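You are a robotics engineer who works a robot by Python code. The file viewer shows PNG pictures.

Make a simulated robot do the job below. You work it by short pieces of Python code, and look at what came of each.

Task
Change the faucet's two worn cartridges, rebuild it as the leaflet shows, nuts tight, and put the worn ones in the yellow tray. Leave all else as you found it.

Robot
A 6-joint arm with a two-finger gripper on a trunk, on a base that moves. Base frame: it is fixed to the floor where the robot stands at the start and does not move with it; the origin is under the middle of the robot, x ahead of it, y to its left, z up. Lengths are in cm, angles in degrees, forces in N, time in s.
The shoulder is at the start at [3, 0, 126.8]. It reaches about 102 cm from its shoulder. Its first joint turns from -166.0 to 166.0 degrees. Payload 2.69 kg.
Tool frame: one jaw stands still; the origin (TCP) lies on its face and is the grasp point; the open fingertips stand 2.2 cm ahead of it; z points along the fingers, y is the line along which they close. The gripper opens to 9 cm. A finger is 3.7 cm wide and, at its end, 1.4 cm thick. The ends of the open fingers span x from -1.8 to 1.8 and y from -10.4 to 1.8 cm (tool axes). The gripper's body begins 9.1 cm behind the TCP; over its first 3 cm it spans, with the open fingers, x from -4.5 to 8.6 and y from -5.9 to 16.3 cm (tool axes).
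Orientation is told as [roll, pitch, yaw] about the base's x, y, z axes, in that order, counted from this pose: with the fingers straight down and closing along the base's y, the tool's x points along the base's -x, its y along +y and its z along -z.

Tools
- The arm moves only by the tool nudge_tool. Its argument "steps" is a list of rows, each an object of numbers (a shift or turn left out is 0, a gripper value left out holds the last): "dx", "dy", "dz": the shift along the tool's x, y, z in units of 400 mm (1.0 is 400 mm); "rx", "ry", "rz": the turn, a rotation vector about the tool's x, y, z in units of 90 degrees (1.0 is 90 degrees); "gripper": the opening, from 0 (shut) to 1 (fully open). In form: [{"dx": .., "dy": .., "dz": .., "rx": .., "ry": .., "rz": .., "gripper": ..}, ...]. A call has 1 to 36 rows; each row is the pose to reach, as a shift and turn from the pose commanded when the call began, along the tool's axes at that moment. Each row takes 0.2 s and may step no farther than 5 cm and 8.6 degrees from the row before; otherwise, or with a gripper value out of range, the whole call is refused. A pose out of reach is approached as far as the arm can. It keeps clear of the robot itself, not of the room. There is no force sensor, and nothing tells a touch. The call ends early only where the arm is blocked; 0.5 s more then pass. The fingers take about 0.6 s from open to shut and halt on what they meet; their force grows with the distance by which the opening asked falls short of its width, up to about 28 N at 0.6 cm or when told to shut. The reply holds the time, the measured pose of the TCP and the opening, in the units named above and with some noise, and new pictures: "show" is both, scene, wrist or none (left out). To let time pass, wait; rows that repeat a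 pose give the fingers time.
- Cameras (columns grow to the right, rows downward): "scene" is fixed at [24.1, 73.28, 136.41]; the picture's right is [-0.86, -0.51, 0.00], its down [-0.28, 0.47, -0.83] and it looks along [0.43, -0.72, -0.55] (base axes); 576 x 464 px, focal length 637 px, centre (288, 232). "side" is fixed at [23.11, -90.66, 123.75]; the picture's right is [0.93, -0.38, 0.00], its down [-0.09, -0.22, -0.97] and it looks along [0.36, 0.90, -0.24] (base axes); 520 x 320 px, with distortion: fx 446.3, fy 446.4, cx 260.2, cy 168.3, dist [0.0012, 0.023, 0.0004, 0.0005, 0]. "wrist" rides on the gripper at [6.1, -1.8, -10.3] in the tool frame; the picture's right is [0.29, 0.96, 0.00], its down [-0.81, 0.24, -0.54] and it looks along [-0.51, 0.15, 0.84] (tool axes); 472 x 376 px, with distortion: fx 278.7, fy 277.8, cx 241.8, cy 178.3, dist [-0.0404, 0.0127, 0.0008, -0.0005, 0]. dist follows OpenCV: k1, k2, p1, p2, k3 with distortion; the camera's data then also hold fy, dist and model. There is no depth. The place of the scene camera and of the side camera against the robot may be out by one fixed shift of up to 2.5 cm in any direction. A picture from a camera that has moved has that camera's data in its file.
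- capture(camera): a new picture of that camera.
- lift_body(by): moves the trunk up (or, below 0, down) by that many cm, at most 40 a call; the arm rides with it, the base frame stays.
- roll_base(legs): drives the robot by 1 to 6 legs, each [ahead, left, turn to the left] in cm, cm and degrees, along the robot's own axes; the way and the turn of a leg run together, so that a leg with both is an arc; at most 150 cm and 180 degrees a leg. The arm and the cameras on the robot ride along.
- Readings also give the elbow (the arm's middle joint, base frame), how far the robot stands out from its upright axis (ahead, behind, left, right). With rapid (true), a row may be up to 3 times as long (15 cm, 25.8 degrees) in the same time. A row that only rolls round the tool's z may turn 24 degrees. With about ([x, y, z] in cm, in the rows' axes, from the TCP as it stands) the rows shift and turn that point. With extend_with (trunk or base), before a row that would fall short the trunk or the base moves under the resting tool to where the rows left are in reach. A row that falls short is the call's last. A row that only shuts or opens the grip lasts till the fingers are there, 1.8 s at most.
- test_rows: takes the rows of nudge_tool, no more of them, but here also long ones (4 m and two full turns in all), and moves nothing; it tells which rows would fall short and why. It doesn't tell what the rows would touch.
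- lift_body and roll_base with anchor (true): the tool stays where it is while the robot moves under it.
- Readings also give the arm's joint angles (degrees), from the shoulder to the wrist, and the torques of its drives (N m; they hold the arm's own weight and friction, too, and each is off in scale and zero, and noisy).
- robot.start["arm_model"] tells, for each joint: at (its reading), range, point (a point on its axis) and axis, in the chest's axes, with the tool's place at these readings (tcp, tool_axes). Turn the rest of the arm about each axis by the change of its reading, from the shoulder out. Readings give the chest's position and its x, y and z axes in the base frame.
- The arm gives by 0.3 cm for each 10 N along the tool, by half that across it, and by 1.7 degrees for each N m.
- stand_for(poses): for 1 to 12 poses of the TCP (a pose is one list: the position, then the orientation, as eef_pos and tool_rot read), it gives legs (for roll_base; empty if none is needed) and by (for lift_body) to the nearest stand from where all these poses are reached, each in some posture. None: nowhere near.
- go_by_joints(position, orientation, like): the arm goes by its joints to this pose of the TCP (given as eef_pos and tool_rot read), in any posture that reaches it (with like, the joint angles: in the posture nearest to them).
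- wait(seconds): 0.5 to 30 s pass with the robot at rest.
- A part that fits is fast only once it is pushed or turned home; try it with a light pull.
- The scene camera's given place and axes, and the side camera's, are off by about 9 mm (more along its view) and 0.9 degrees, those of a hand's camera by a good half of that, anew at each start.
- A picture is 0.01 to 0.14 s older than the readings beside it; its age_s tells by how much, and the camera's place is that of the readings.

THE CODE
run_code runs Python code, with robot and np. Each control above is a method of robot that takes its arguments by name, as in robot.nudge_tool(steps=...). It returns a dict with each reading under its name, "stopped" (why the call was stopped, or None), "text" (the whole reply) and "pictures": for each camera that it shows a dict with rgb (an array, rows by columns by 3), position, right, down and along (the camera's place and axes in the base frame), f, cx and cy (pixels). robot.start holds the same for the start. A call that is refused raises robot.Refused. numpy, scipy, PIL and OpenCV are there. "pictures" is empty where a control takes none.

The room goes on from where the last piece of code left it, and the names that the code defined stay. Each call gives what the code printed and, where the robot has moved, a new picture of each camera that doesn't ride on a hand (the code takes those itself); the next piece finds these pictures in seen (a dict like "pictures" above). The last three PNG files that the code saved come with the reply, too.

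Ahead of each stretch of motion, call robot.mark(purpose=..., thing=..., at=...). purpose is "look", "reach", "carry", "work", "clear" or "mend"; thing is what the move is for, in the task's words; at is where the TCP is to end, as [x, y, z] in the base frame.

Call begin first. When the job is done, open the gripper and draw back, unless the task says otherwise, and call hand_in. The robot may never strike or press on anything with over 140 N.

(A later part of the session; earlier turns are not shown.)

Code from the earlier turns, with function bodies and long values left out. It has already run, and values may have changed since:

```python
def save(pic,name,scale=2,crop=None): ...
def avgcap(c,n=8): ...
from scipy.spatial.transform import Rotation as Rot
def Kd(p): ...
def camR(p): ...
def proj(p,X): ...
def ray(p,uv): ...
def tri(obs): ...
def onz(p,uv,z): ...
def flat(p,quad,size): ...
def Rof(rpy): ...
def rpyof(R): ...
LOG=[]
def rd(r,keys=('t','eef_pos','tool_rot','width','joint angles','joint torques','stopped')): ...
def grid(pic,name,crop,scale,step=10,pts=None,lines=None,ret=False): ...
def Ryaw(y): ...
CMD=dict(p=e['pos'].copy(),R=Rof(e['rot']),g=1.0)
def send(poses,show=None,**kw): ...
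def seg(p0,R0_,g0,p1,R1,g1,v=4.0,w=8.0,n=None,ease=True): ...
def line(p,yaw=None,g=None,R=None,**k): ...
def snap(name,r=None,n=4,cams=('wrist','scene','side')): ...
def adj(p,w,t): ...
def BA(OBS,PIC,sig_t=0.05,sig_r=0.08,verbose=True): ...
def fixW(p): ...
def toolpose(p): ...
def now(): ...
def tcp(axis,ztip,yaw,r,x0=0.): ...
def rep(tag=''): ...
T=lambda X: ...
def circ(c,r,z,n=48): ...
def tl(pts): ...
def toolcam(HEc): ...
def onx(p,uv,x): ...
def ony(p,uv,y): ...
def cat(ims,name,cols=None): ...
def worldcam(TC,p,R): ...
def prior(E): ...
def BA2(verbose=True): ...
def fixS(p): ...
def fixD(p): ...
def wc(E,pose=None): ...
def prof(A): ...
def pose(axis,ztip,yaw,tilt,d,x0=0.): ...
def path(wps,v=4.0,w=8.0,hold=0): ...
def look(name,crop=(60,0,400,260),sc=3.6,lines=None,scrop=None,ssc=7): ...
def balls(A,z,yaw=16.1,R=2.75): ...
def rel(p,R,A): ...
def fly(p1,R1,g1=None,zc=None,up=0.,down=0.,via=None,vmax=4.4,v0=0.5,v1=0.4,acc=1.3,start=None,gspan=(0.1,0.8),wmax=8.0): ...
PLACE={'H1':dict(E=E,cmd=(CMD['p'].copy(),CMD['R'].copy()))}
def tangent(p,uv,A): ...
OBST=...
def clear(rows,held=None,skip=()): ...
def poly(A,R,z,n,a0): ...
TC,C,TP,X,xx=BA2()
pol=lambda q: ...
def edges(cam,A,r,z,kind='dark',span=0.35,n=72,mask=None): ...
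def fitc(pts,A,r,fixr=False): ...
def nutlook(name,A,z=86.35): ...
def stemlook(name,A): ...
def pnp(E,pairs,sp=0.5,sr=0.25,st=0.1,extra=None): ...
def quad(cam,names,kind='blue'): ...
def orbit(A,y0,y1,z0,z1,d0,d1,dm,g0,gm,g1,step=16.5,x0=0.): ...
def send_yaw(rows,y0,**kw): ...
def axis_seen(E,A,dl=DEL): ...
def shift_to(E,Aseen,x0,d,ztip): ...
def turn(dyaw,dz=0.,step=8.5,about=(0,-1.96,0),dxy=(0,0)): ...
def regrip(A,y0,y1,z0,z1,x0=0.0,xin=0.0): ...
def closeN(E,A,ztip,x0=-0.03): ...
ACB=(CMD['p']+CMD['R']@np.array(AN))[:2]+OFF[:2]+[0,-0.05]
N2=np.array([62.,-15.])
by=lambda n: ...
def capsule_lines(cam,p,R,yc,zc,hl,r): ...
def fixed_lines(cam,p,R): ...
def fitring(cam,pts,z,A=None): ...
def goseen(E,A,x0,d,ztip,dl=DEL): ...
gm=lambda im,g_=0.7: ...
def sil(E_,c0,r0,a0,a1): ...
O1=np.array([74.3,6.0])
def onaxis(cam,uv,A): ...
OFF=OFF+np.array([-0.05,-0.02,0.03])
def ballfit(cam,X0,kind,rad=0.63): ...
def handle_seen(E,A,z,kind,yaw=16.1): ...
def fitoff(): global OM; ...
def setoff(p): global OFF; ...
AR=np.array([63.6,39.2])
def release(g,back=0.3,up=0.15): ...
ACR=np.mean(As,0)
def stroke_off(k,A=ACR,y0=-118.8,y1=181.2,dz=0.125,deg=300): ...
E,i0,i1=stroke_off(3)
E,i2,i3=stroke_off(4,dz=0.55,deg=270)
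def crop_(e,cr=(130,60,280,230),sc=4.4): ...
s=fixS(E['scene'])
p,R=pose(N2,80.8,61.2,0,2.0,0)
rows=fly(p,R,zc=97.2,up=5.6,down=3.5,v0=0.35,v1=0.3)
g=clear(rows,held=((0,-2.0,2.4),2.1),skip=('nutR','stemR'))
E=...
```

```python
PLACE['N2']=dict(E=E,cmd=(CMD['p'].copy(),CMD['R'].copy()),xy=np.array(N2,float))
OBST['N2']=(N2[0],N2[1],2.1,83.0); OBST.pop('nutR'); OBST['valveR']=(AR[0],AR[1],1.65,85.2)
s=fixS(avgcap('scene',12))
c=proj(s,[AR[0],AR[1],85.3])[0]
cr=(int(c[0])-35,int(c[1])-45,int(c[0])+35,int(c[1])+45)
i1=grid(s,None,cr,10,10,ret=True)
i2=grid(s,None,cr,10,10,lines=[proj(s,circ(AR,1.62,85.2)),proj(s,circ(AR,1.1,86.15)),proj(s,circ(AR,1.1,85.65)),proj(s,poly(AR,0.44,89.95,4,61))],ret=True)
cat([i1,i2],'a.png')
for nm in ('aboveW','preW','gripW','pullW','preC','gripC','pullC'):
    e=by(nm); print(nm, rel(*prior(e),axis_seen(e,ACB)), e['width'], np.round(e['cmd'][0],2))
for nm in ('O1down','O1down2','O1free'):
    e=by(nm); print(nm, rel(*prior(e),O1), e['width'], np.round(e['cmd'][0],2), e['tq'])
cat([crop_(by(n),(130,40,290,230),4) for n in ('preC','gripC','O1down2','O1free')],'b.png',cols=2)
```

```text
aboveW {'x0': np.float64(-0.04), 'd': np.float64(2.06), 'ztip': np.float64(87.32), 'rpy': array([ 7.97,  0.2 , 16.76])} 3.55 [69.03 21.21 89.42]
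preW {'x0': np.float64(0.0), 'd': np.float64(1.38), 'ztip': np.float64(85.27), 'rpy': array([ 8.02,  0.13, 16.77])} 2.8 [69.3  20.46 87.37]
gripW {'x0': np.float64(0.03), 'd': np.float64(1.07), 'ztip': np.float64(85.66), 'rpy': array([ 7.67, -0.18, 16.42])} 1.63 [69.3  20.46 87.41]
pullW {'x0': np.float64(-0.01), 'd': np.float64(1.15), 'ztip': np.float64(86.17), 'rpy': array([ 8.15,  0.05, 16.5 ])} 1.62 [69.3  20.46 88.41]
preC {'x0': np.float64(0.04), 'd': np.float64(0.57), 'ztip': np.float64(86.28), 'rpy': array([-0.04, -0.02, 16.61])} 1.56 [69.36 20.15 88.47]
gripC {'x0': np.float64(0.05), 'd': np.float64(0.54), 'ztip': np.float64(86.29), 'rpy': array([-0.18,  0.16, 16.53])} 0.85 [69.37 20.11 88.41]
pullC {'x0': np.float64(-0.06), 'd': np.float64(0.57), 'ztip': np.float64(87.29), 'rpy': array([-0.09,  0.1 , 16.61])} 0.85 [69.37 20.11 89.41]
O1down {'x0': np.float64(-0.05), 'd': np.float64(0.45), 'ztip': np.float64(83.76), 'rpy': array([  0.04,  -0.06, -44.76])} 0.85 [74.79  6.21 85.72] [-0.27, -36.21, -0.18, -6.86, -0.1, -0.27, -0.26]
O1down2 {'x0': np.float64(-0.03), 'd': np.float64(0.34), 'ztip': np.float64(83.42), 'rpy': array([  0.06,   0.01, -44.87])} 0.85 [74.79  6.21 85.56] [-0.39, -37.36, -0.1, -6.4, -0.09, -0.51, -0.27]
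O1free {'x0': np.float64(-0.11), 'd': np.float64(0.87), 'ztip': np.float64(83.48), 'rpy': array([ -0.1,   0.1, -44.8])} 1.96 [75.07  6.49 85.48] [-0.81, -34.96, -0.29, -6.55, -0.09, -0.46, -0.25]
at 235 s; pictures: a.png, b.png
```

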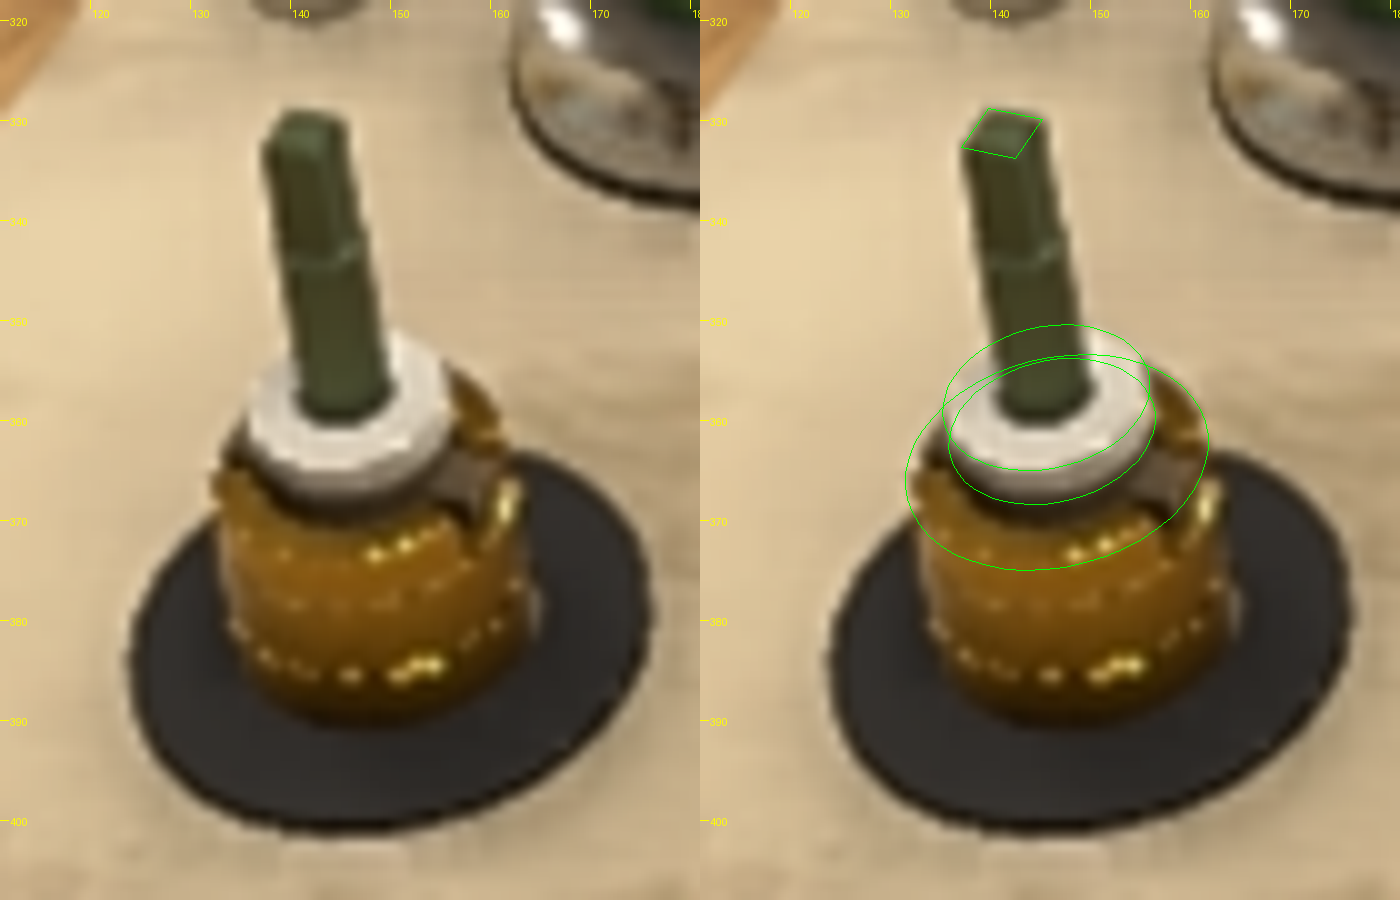

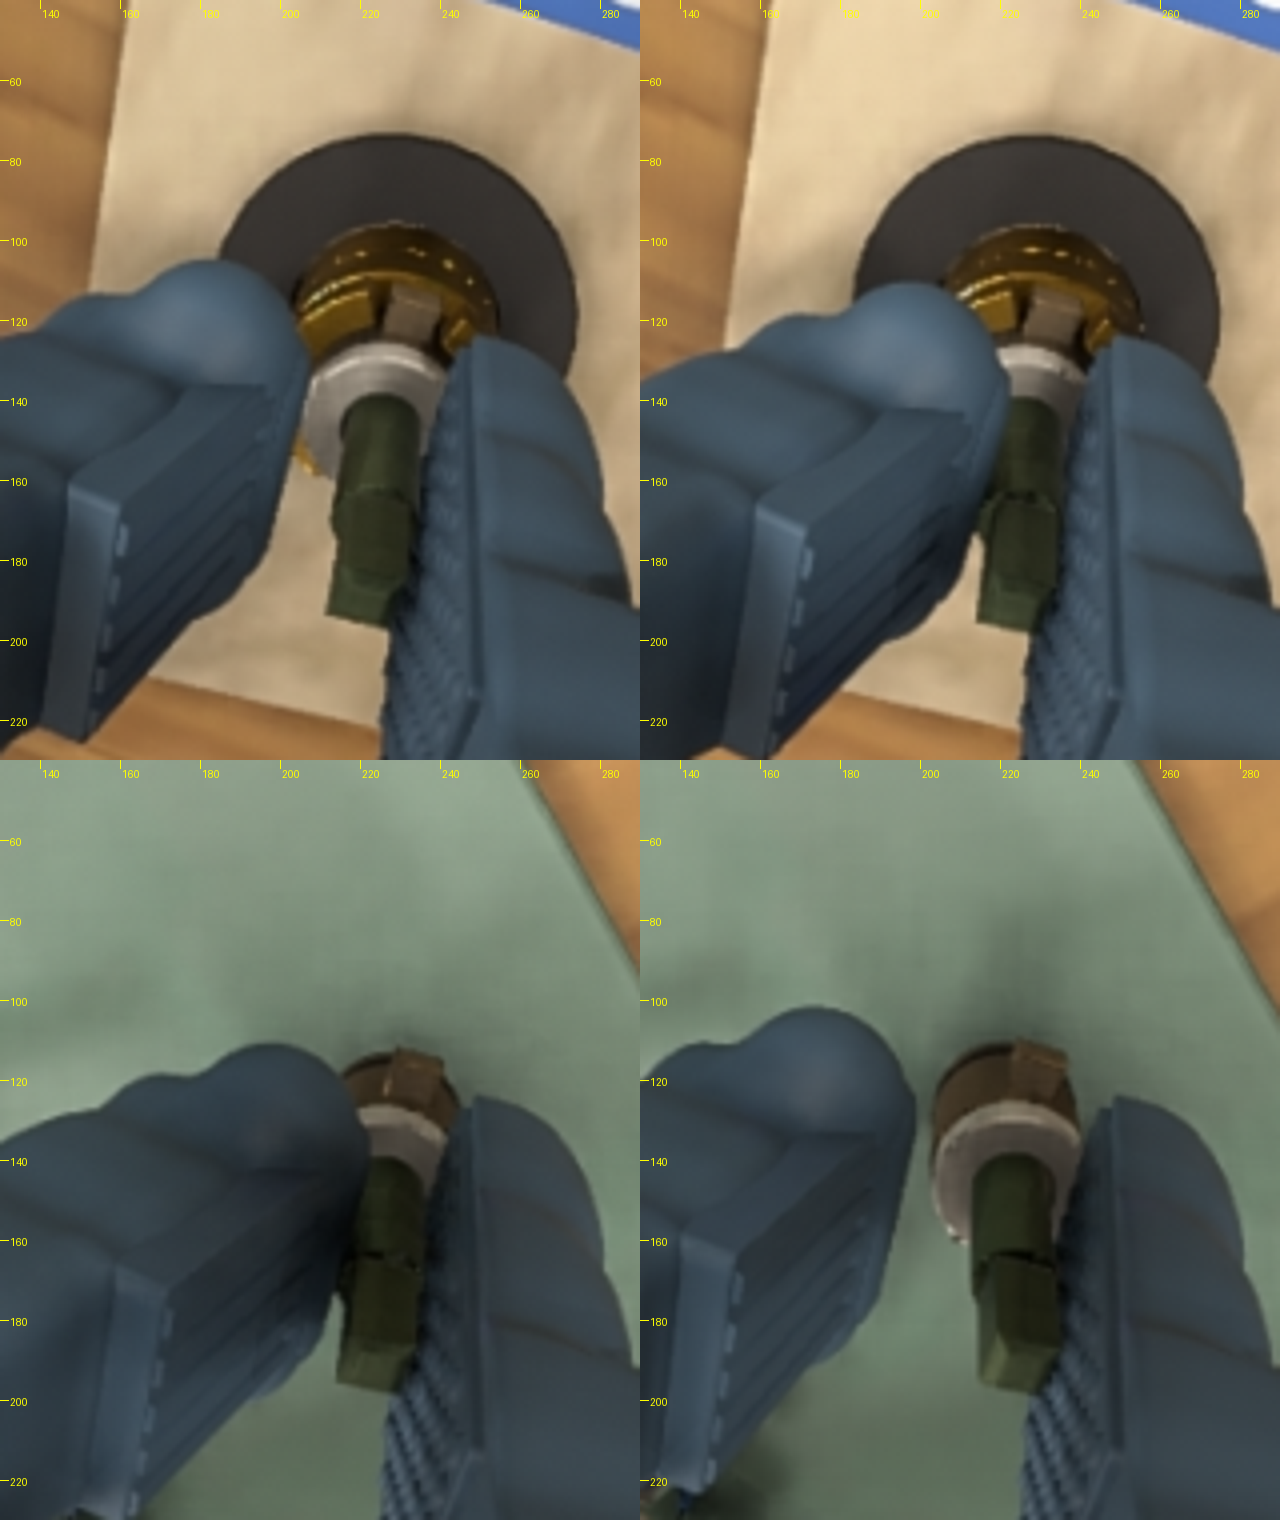

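```python
rows=release(4.8,0.35,0.15)
setoff(ACR); p,R=pose(ACR,86.4,16.5,0,0.95,0)
rows+=fly(p,R,g1=2.0,zc=97.0,up=3.0,down=4.4,start=rows[-1],v1=0.35,gspan=(0.15,0.7))
g=clear(rows,skip=('N2','valveR','stemR'))
if g>0.9:
    robot.mark(purpose='clear',thing='hot nut',at=list(map(float,rows[4][0]+OFF)))
    send(rows[:2])
    robot.mark(purpose='reach',thing='worn hot cartridge',at=list(map(float,p)))
    send(rows[2:])
    E=look('preCR',crop=(130,40,310,230),sc=5,lines=[circ(ACR,2.92,82.4)]); print(rel(*prior(E),axis_seen(E,ACR)),E['q'])
```

```text
rows 24 gaps {'col': 2.5, 'B1': 2.0, 'B2': 1.6}
preCR t 242.6 tool [63.32 40.08 88.6 ] [ 0.13 -0.15 16.44] cmd+off [63.41 40.16 88.6 ] [ 0.   0.  16.5] d [-0.09 -0.08  0.  ] w 2.02 tq [-0.29, -34.11, -0.57, -5.73, 0.03, -0.36, -0.24]
{'x0': np.float64(-0.19), 'd': np.float64(1.01), 'ztip': np.float64(86.4), 'rpy': array([ 0.13, -0.15, 16.44])} [-28.5, 57.1, 0.0, 101.1, 0.1, 21.5, 11.9]
at 243 s; pictures: scene, side, a.png, b.png
```

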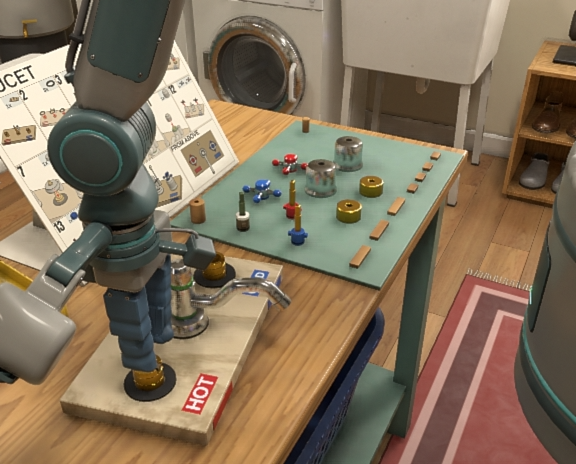

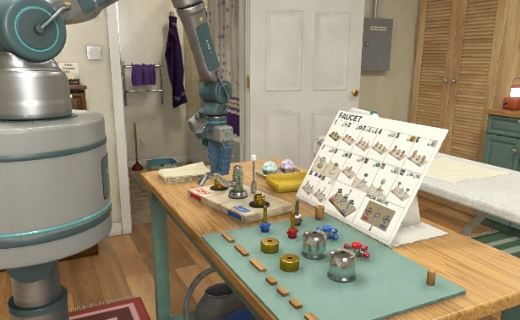

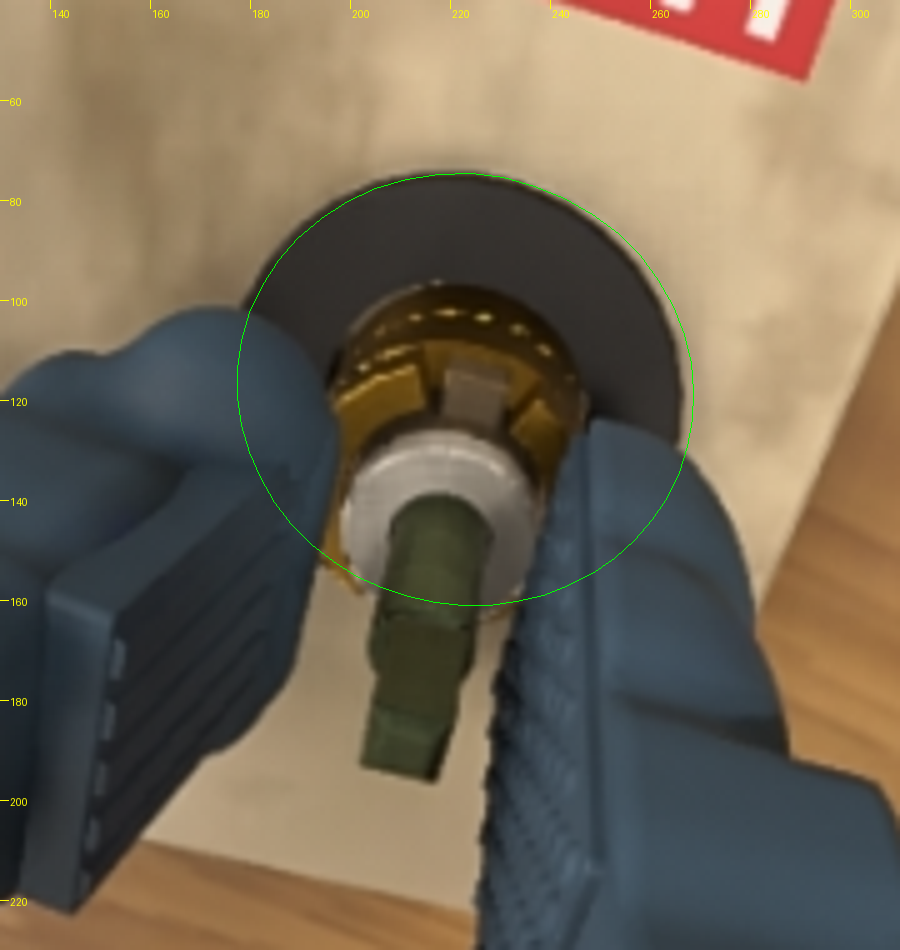

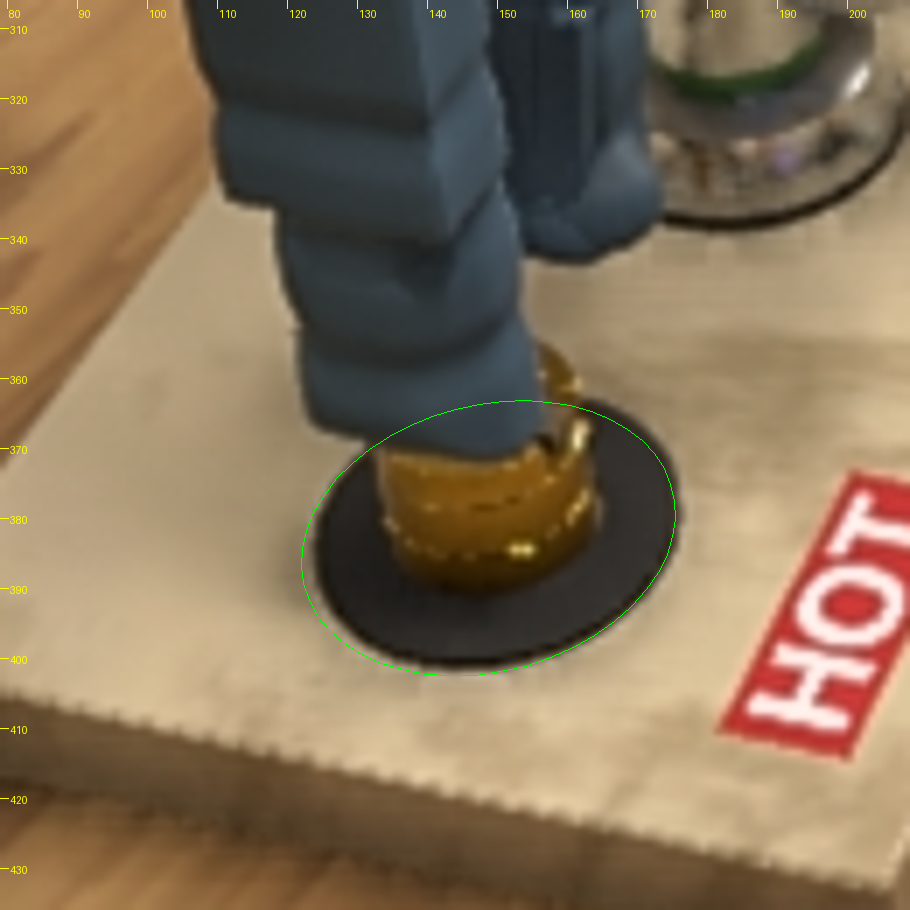

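```python
p1=goseen(E,ACR,0.0,0.55,86.33); R=CMD['R']; p0=CMD['p'].copy()
send([(p0+(p1-p0)*0.65,R,1.65/9),(p1,R,1.3/9),(p1,R,0.4/9),(p1,R,0.4/9)])
E=look('gripCR',crop=(130,40,310,230),sc=5); print(rel(*prior(E),axis_seen(E,ACR)))
cat([crop_(by(n),(130,40,290,230),4.5) for n in ('gripC','gripCR')],'a.png',cols=2)
```

```text
seen {'x0': np.float64(-0.19), 'd': np.float64(1.01), 'ztip': np.float64(86.4), 'rpy': array([ 0.13, -0.15, 16.44])} move [ 0.31 -0.39 -0.07]
gripCR t 243.9 tool [63.67 39.71 88.59] [ 0.14  0.14 16.48] cmd+off [63.73 39.78 88.53] [ 0.   0.  16.5] d [-0.05 -0.07  0.06] w 0.85 tq [-1.12, -35.14, -0.52, -5.86, -0.08, -0.4, -0.12]
{'x0': np.float64(0.06), 'd': np.float64(0.54), 'ztip': np.float64(86.39), 'rpy': array([ 0.14,  0.14, 16.48])}
at 244 s; pictures: scene, side, b.png, a.png
```

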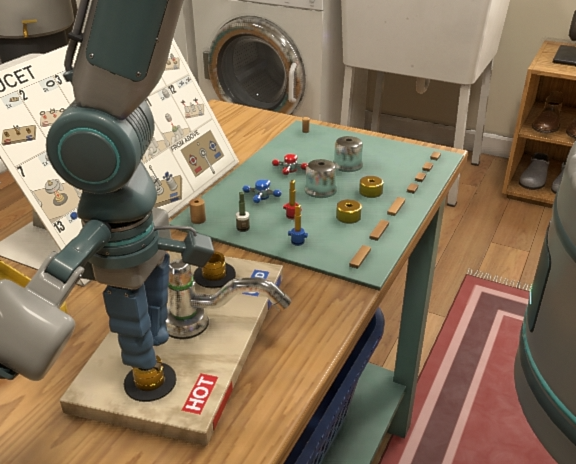

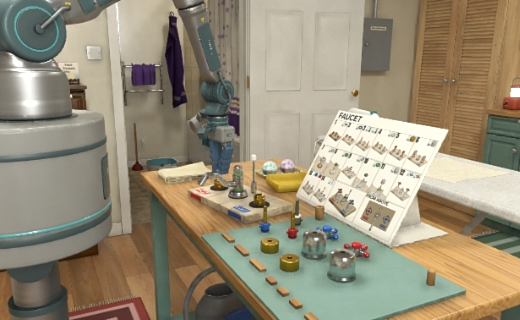

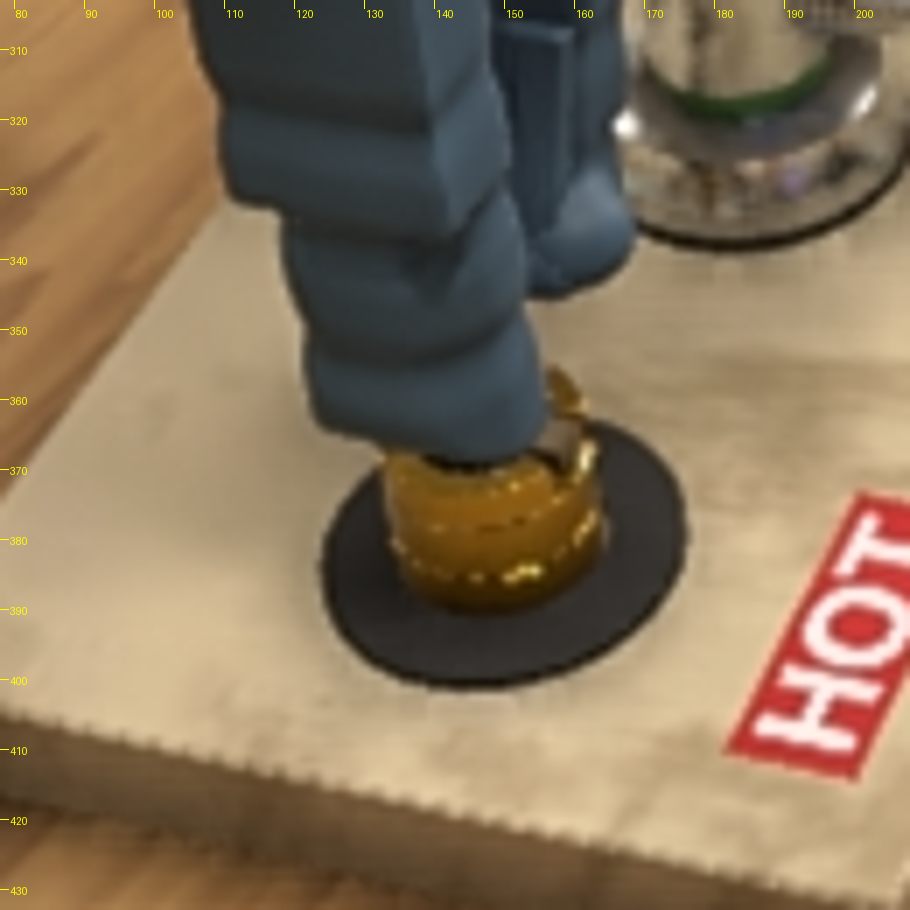

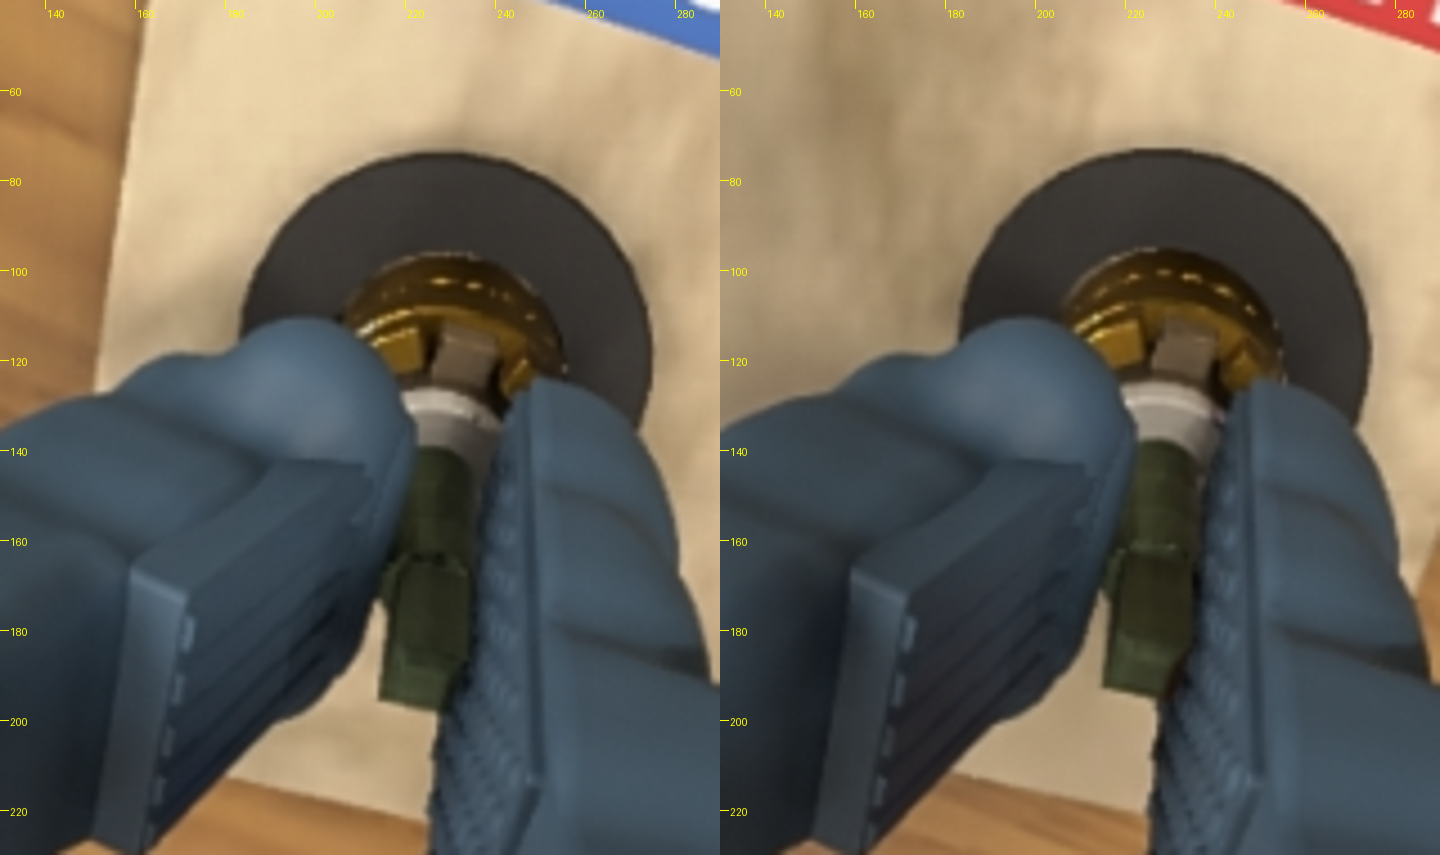

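```python
O2=np.array([59.3,5.2])
setoff(O2); p,R=pose(O2,83.58,-45,0,0.5,0)
rows=fly(p,R,zc=98.6,up=3.2,down=5.0,v0=0.35,v1=0.25)
g=clear(rows,held=((0,-0.5,5.1),1.6),skip=('valveR','stemR'))
if g>0.9:
    robot.mark(purpose='carry',thing='worn hot cartridge',at=list(map(float,p)))
    send(rows)
    E=look('O2down',lines=[circ(O2,1.0,80.7)]); print(rel(*prior(E),O2))
    cat([crop_(by(n),(130,40,290,230),4.5) for n in ('O1down2','O2down')],'a.png',cols=2)
```

```text
rows 19 gaps {'col': 1.6, 'nb': 1.1, 'sp2': 1.7, 'sp3': 2.0}
O2down t 247.9 tool [59.65  5.49 85.73] [ -0.02  -0.21 -44.68] cmd+off [59.65  5.55 85.78] [  0.   0. -45.] d [-0.01 -0.06 -0.05] w 0.85 tq [-0.35, -28.26, -0.46, -2.52, -0.09, -0.47, -0.24]
{'x0': np.float64(0.05), 'd': np.float64(0.45), 'ztip': np.float64(83.53), 'rpy': array([ -0.02,  -0.21, -44.68])}
at 248 s; pictures: scene, side, b.png, a.png
```

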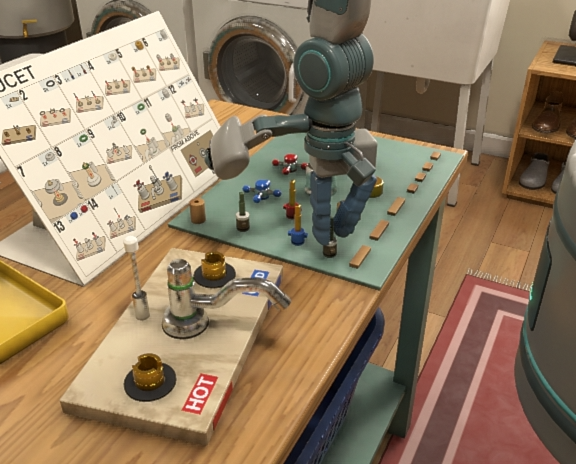

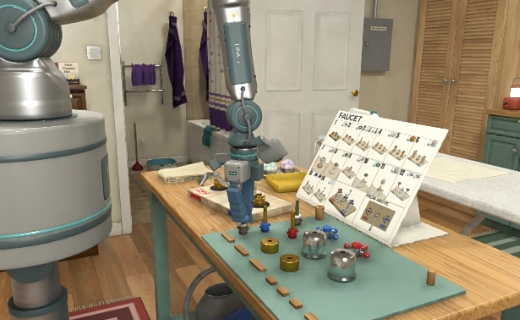

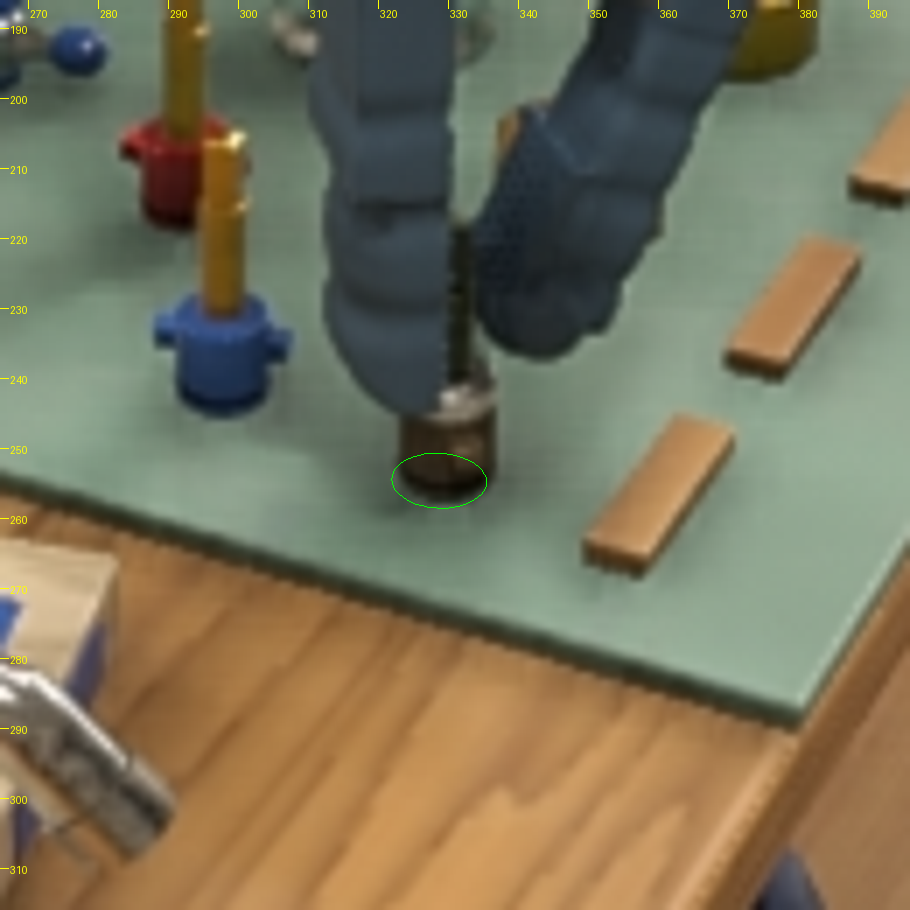

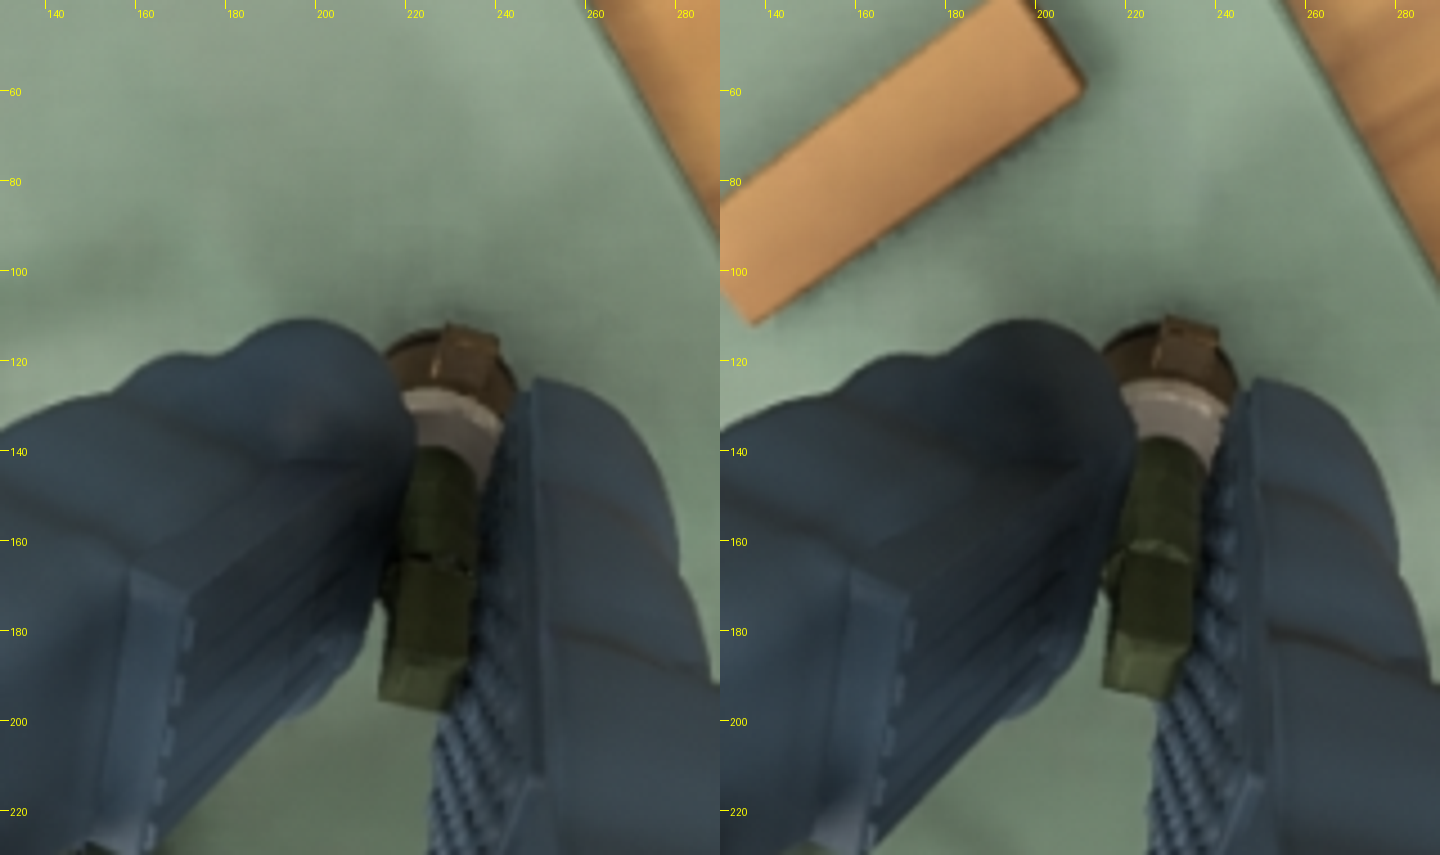

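```python
w=wc(E); save(w,'a.png',2.6)
s=fixS(avgcap('scene',16))
grid(s,'b.png',(225,170,315,255),12,10)
print(X.keys() if isinstance(X,dict) else X)
```

```text
dict_keys(['A', 'B', 'BR', 'C', 'Dd', 'FR', 'LL', 'LR', 'bb', 'bf', 'bm', 'bp', 'cap', 'knob', 'mat', 'nb', 'nr', 'post1', 'post2', 'rcap', 's1', 's2', 's3', 's4', 's5', 's6', 's7', 'sp'])
at 248 s; pictures: a.png, b.png
```

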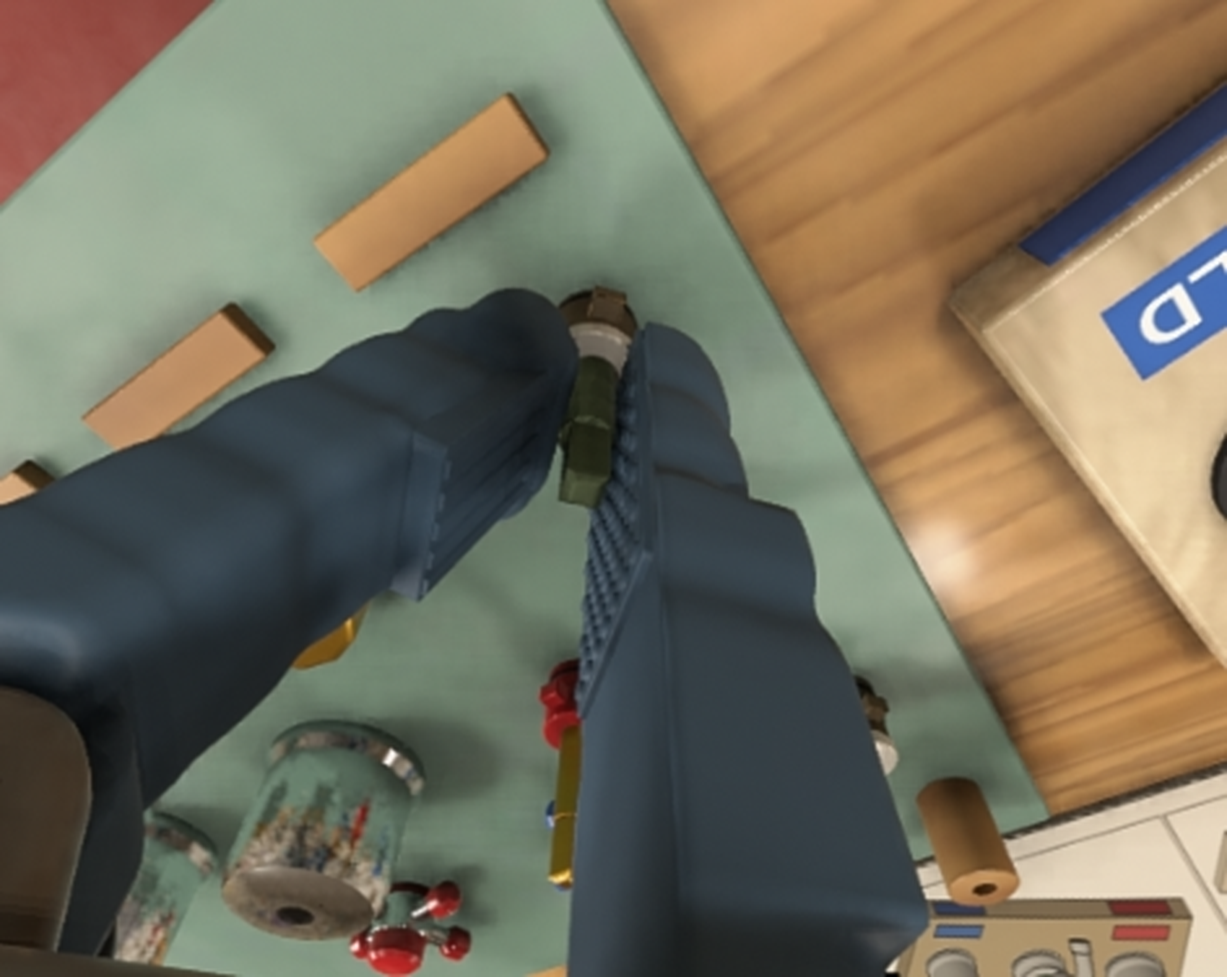

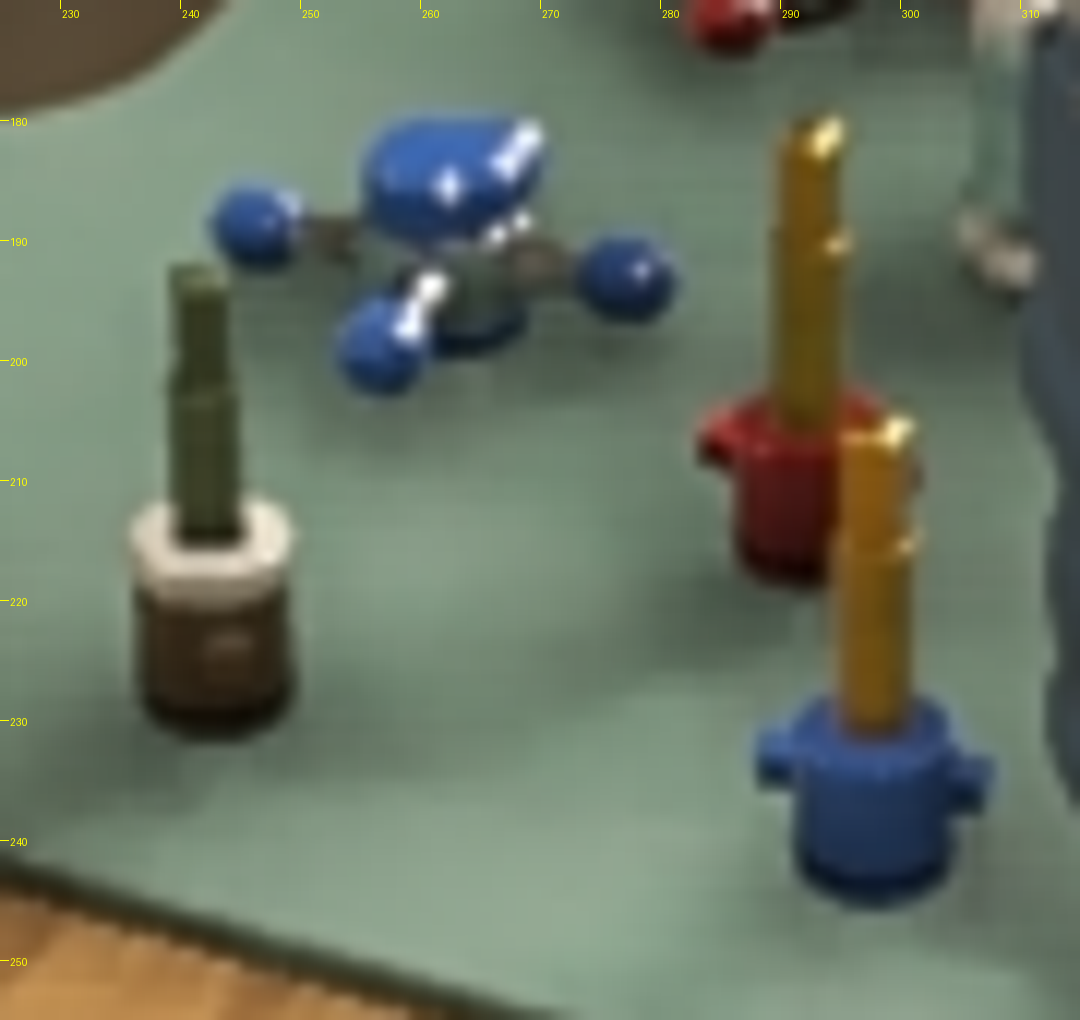

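```python
NB=np.array([64.83,4.77]); NR=np.array([69.44,-1.25])
def cart(A,az,zb=80.72,tilt=None):
    """wire model of a cartridge standing on zb"""
    Rz=Rot.from_euler('z',az,degrees=True).as_matrix(); o=np.array([A[0],A[1],zb]); L=[circ((0,0),1.05,0.3),circ((0,0),1.05,2.13),circ((0,0),0.48,4.83),poly((0,0),0.44,6.48,4,45)]
    for sg in (1,-1):
        L.append(np.array([(sg*1.0,-.31,1.75),(sg*1.55,-.31,1.75),(sg*1.55,.31,1.75),(sg*1.0,.31,1.75)])); L.append(np.array([(sg*1.55,-.31,1.75),(sg*1.55,-.31,1.25),(sg*1.55,.31,1.25),(sg*1.55,.31,1.75)]))
    return [l@Rz.T+o for l in L]
ims=[]
for e in LOG:
    if 'wrist' not in e or e['name'] in ('start','rolled'): continue
    w=wc(e)
    for nm,A in (('b',NB),('r',NR)):
        P=np.array([A[0],A[1],83.]); 
        if (P-w['position'])@w['along']<3: continue
        c=proj(w,P)[0]
        if 25<c[0]<447 and 25<c[1]<351:
            patch=w['rgb'][int(c[1])-15:int(c[1])+15,int(c[0])-15:int(c[0])+15].astype(float)
            m=((patch[...,2]>1.6*patch[...,0])&(patch[...,2]>1.4*patch[...,1])&(patch[...,2]>70)) if nm=='b' else ((patch[...,0]>2*patch[...,1])&(patch[...,0]>70))
            if m.sum()>120: print(e['name'],nm,c,np.linalg.norm(P-w['position']).round(1),m.sum())
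```

```text
in1 b [162.57  69.12] 31.6 258
in1 r [113.96 111.16] 34.8 273
abovecap b [34.51 82.54] 28.3 243
B1down r [387.08  96.72] 15.5 628
aboveN r [349.53 265.56] 30.8 251
gripN r [378.   298.05] 28.7 246
n0 r [378.   298.05] 28.7 265
n8 r [350.89 311.8 ] 29.2 165
n30 b [200.14 299.45] 26.3 180
n318 b [419.51 213.01] 22.7 291
npull2 b [419.67 212.25] 22.7 325
regrip1 r [418.99 272.61] 27.7 326
grip2 r [425.36 275.02] 27.8 231
n648 b [418.77 214.8 ] 22.7 326
npull3 b [418.61 213.89] 22.7 368
regrip2 r [417.95 272.27] 27.7 271
grip r [421.28 270.69] 28.0 285
n741 r [ 70.69 299.65] 31.1 218
n978 b [416.25 212.04] 22.9 310
npull4 b [416.09 211.95] 23.0 355
regrip3 r [419.15 269.03] 27.7 254
grip r [421.84 269.88] 28.0 281
n1308 b [416.42 210.51] 23.0 315
regrip4 r [420.58 269.5 ] 27.8 248
grip r [419.75 268.1 ] 28.2 287
N1down b [378.71 242.25] 17.3 435
N1down2 b [380.45 242.28] 17.3 438
O1down r [ 65.81 130.84] 17.6 412
O1down2 r [ 64.5  134.05] 17.3 395
O1free r [ 54.94 131.94] 17.6 384
N2down r [152.77 339.41] 24.7 456
O2down r [220.71 285.02] 23.0 161
at 248 s; pictures: none, as the robot has not moved
```

```python
def cview(e,A,az,zb=80.72,h=60,sc=4,model=True,cam=None):
    w=cam or wc(e); c=proj(w,[A[0],A[1],zb+3])[0]; cr=(int(c[0])-h,int(c[1])-h,int(c[0])+h,int(c[1])+h)
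    return grid(w,None,cr,sc,20,lines=[proj(w,L) for L in cart(A,az,zb)] if model else None,ret=True)
cat([cview(by(n),NB,10,model=m) for m in (False,True) for n in ('in1','N1down','npull3')],'a.png',cols=3)
cat([cview(by(n),NR,10,model=m) for m in (False,True) for n in ('in1','B1down','O1down')],'b.png',cols=3)
```

```text
at 248 s; pictures: a.png, b.png
```

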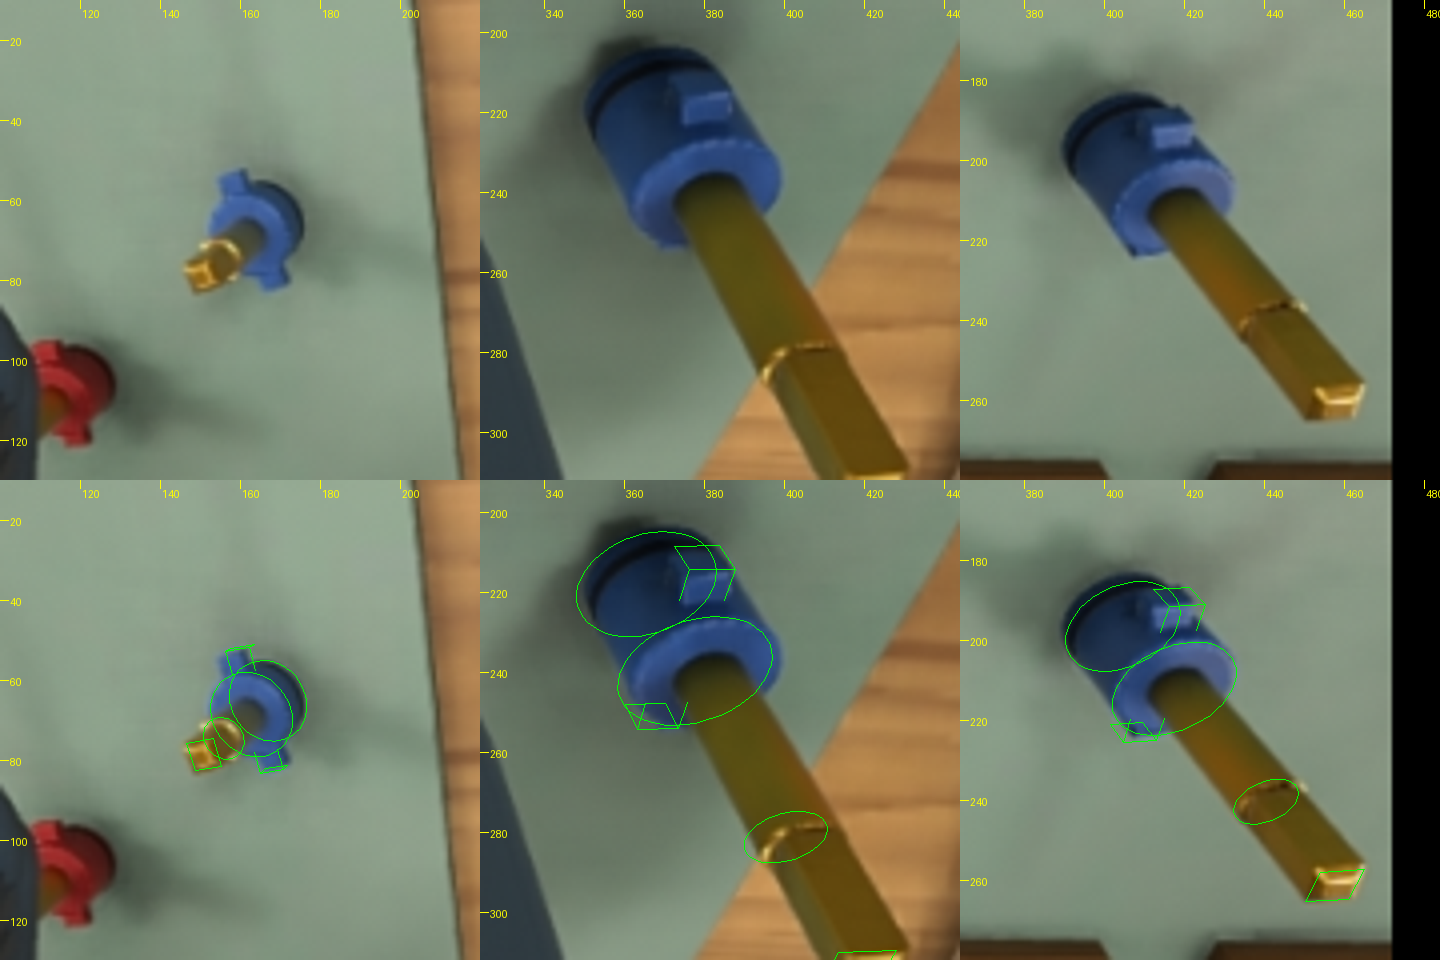

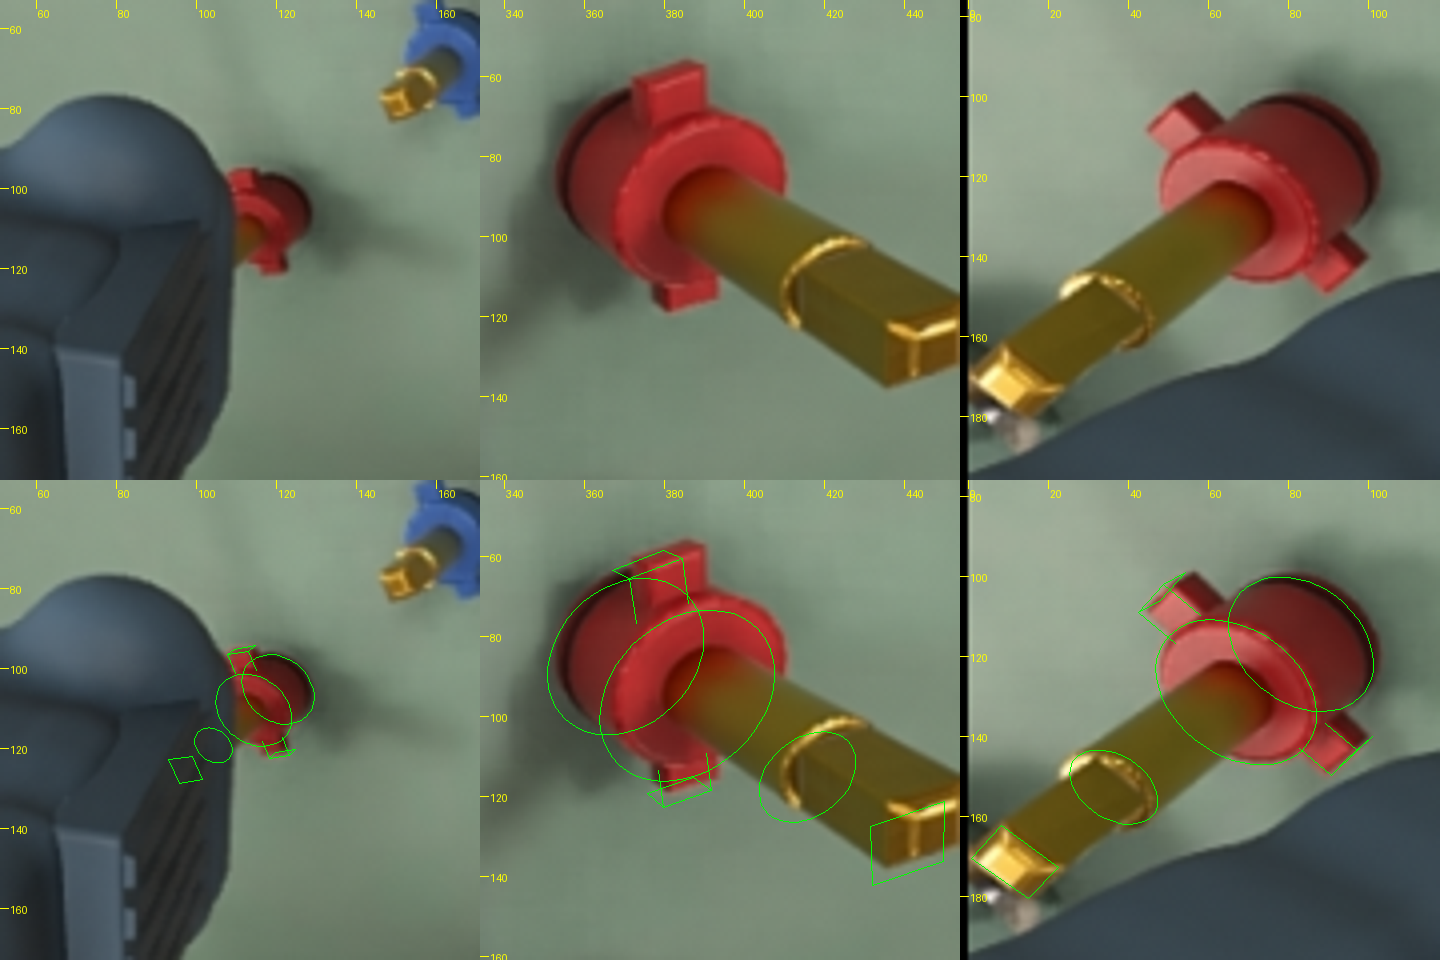

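```python
PLACE['O2']=dict(E=E,cmd=(CMD['p'].copy(),CMD['R'].copy()),xy=O2.copy())
OBST['O2']=(O2[0],O2[1],1.6,87.2); OBST.pop('stemR')
w=wc(by('in1')); a,b=onz(w,(158.3,53.3),82.45),onz(w,(168.8,81.3),82.45); print('blue',np.degrees(np.arctan2(*(b-a)[1::-1])),(a+b)/2)
p0,R0=CMD['p'].copy(),CMD['R'].copy(); y=R0[:,1]
rows=[(p0,R0,0.75/9),(p0,R0,1.1/9),(p0+y*0.15,R0,1.6/9),(p0+y*0.45+[0,0,0.2],R0,2.0/9)]
setoff(NB); p,R=pose(NB,83.3,14.5,0,0.98,0)
rows+=fly(p,R,g1=2.0,zc=91.4,up=4.2,down=4.5,start=rows[-1],v0=0.5,v1=0.35)
g=clear(rows,skip=('O2','nb'))
for r_ in rows: print(np.round(r_[0]+OFF,2),rpyof(r_[1])[2].round(1),round(r_[2]*9,2))
```

```text
blue 15.329951048862888 [64.79  4.75 82.45]
rows 15 gaps {}
[59.63  5.56 85.76] 0.0 0.75
[59.63  5.56 85.76] 0.0 1.1
[59.74  5.67 85.76] 0.0 1.6
[59.95  5.88 85.96] 0.0 2.0
[59.95  5.88 86.56] 0.0 2.0
[59.95  5.88 87.43] 0.0 2.0
[59.95  5.88 88.58] 0.0 2.0
[59.95  5.88 90.  ] 0.0 2.0
[62.23  5.77 91.39] 6.0 2.0
[65.05  5.63 90.75] 13.2 2.0
[65.33  5.61 88.92] 14.5 2.0
[65.33  5.61 87.66] 14.5 2.0
[65.33  5.61 86.67] 14.5 2.0
[65.33  5.61 85.95] 14.5 2.0
[65.33  5.61 85.5 ] 14.5 2.0
at 248 s; pictures: none, as the robot has not moved
```

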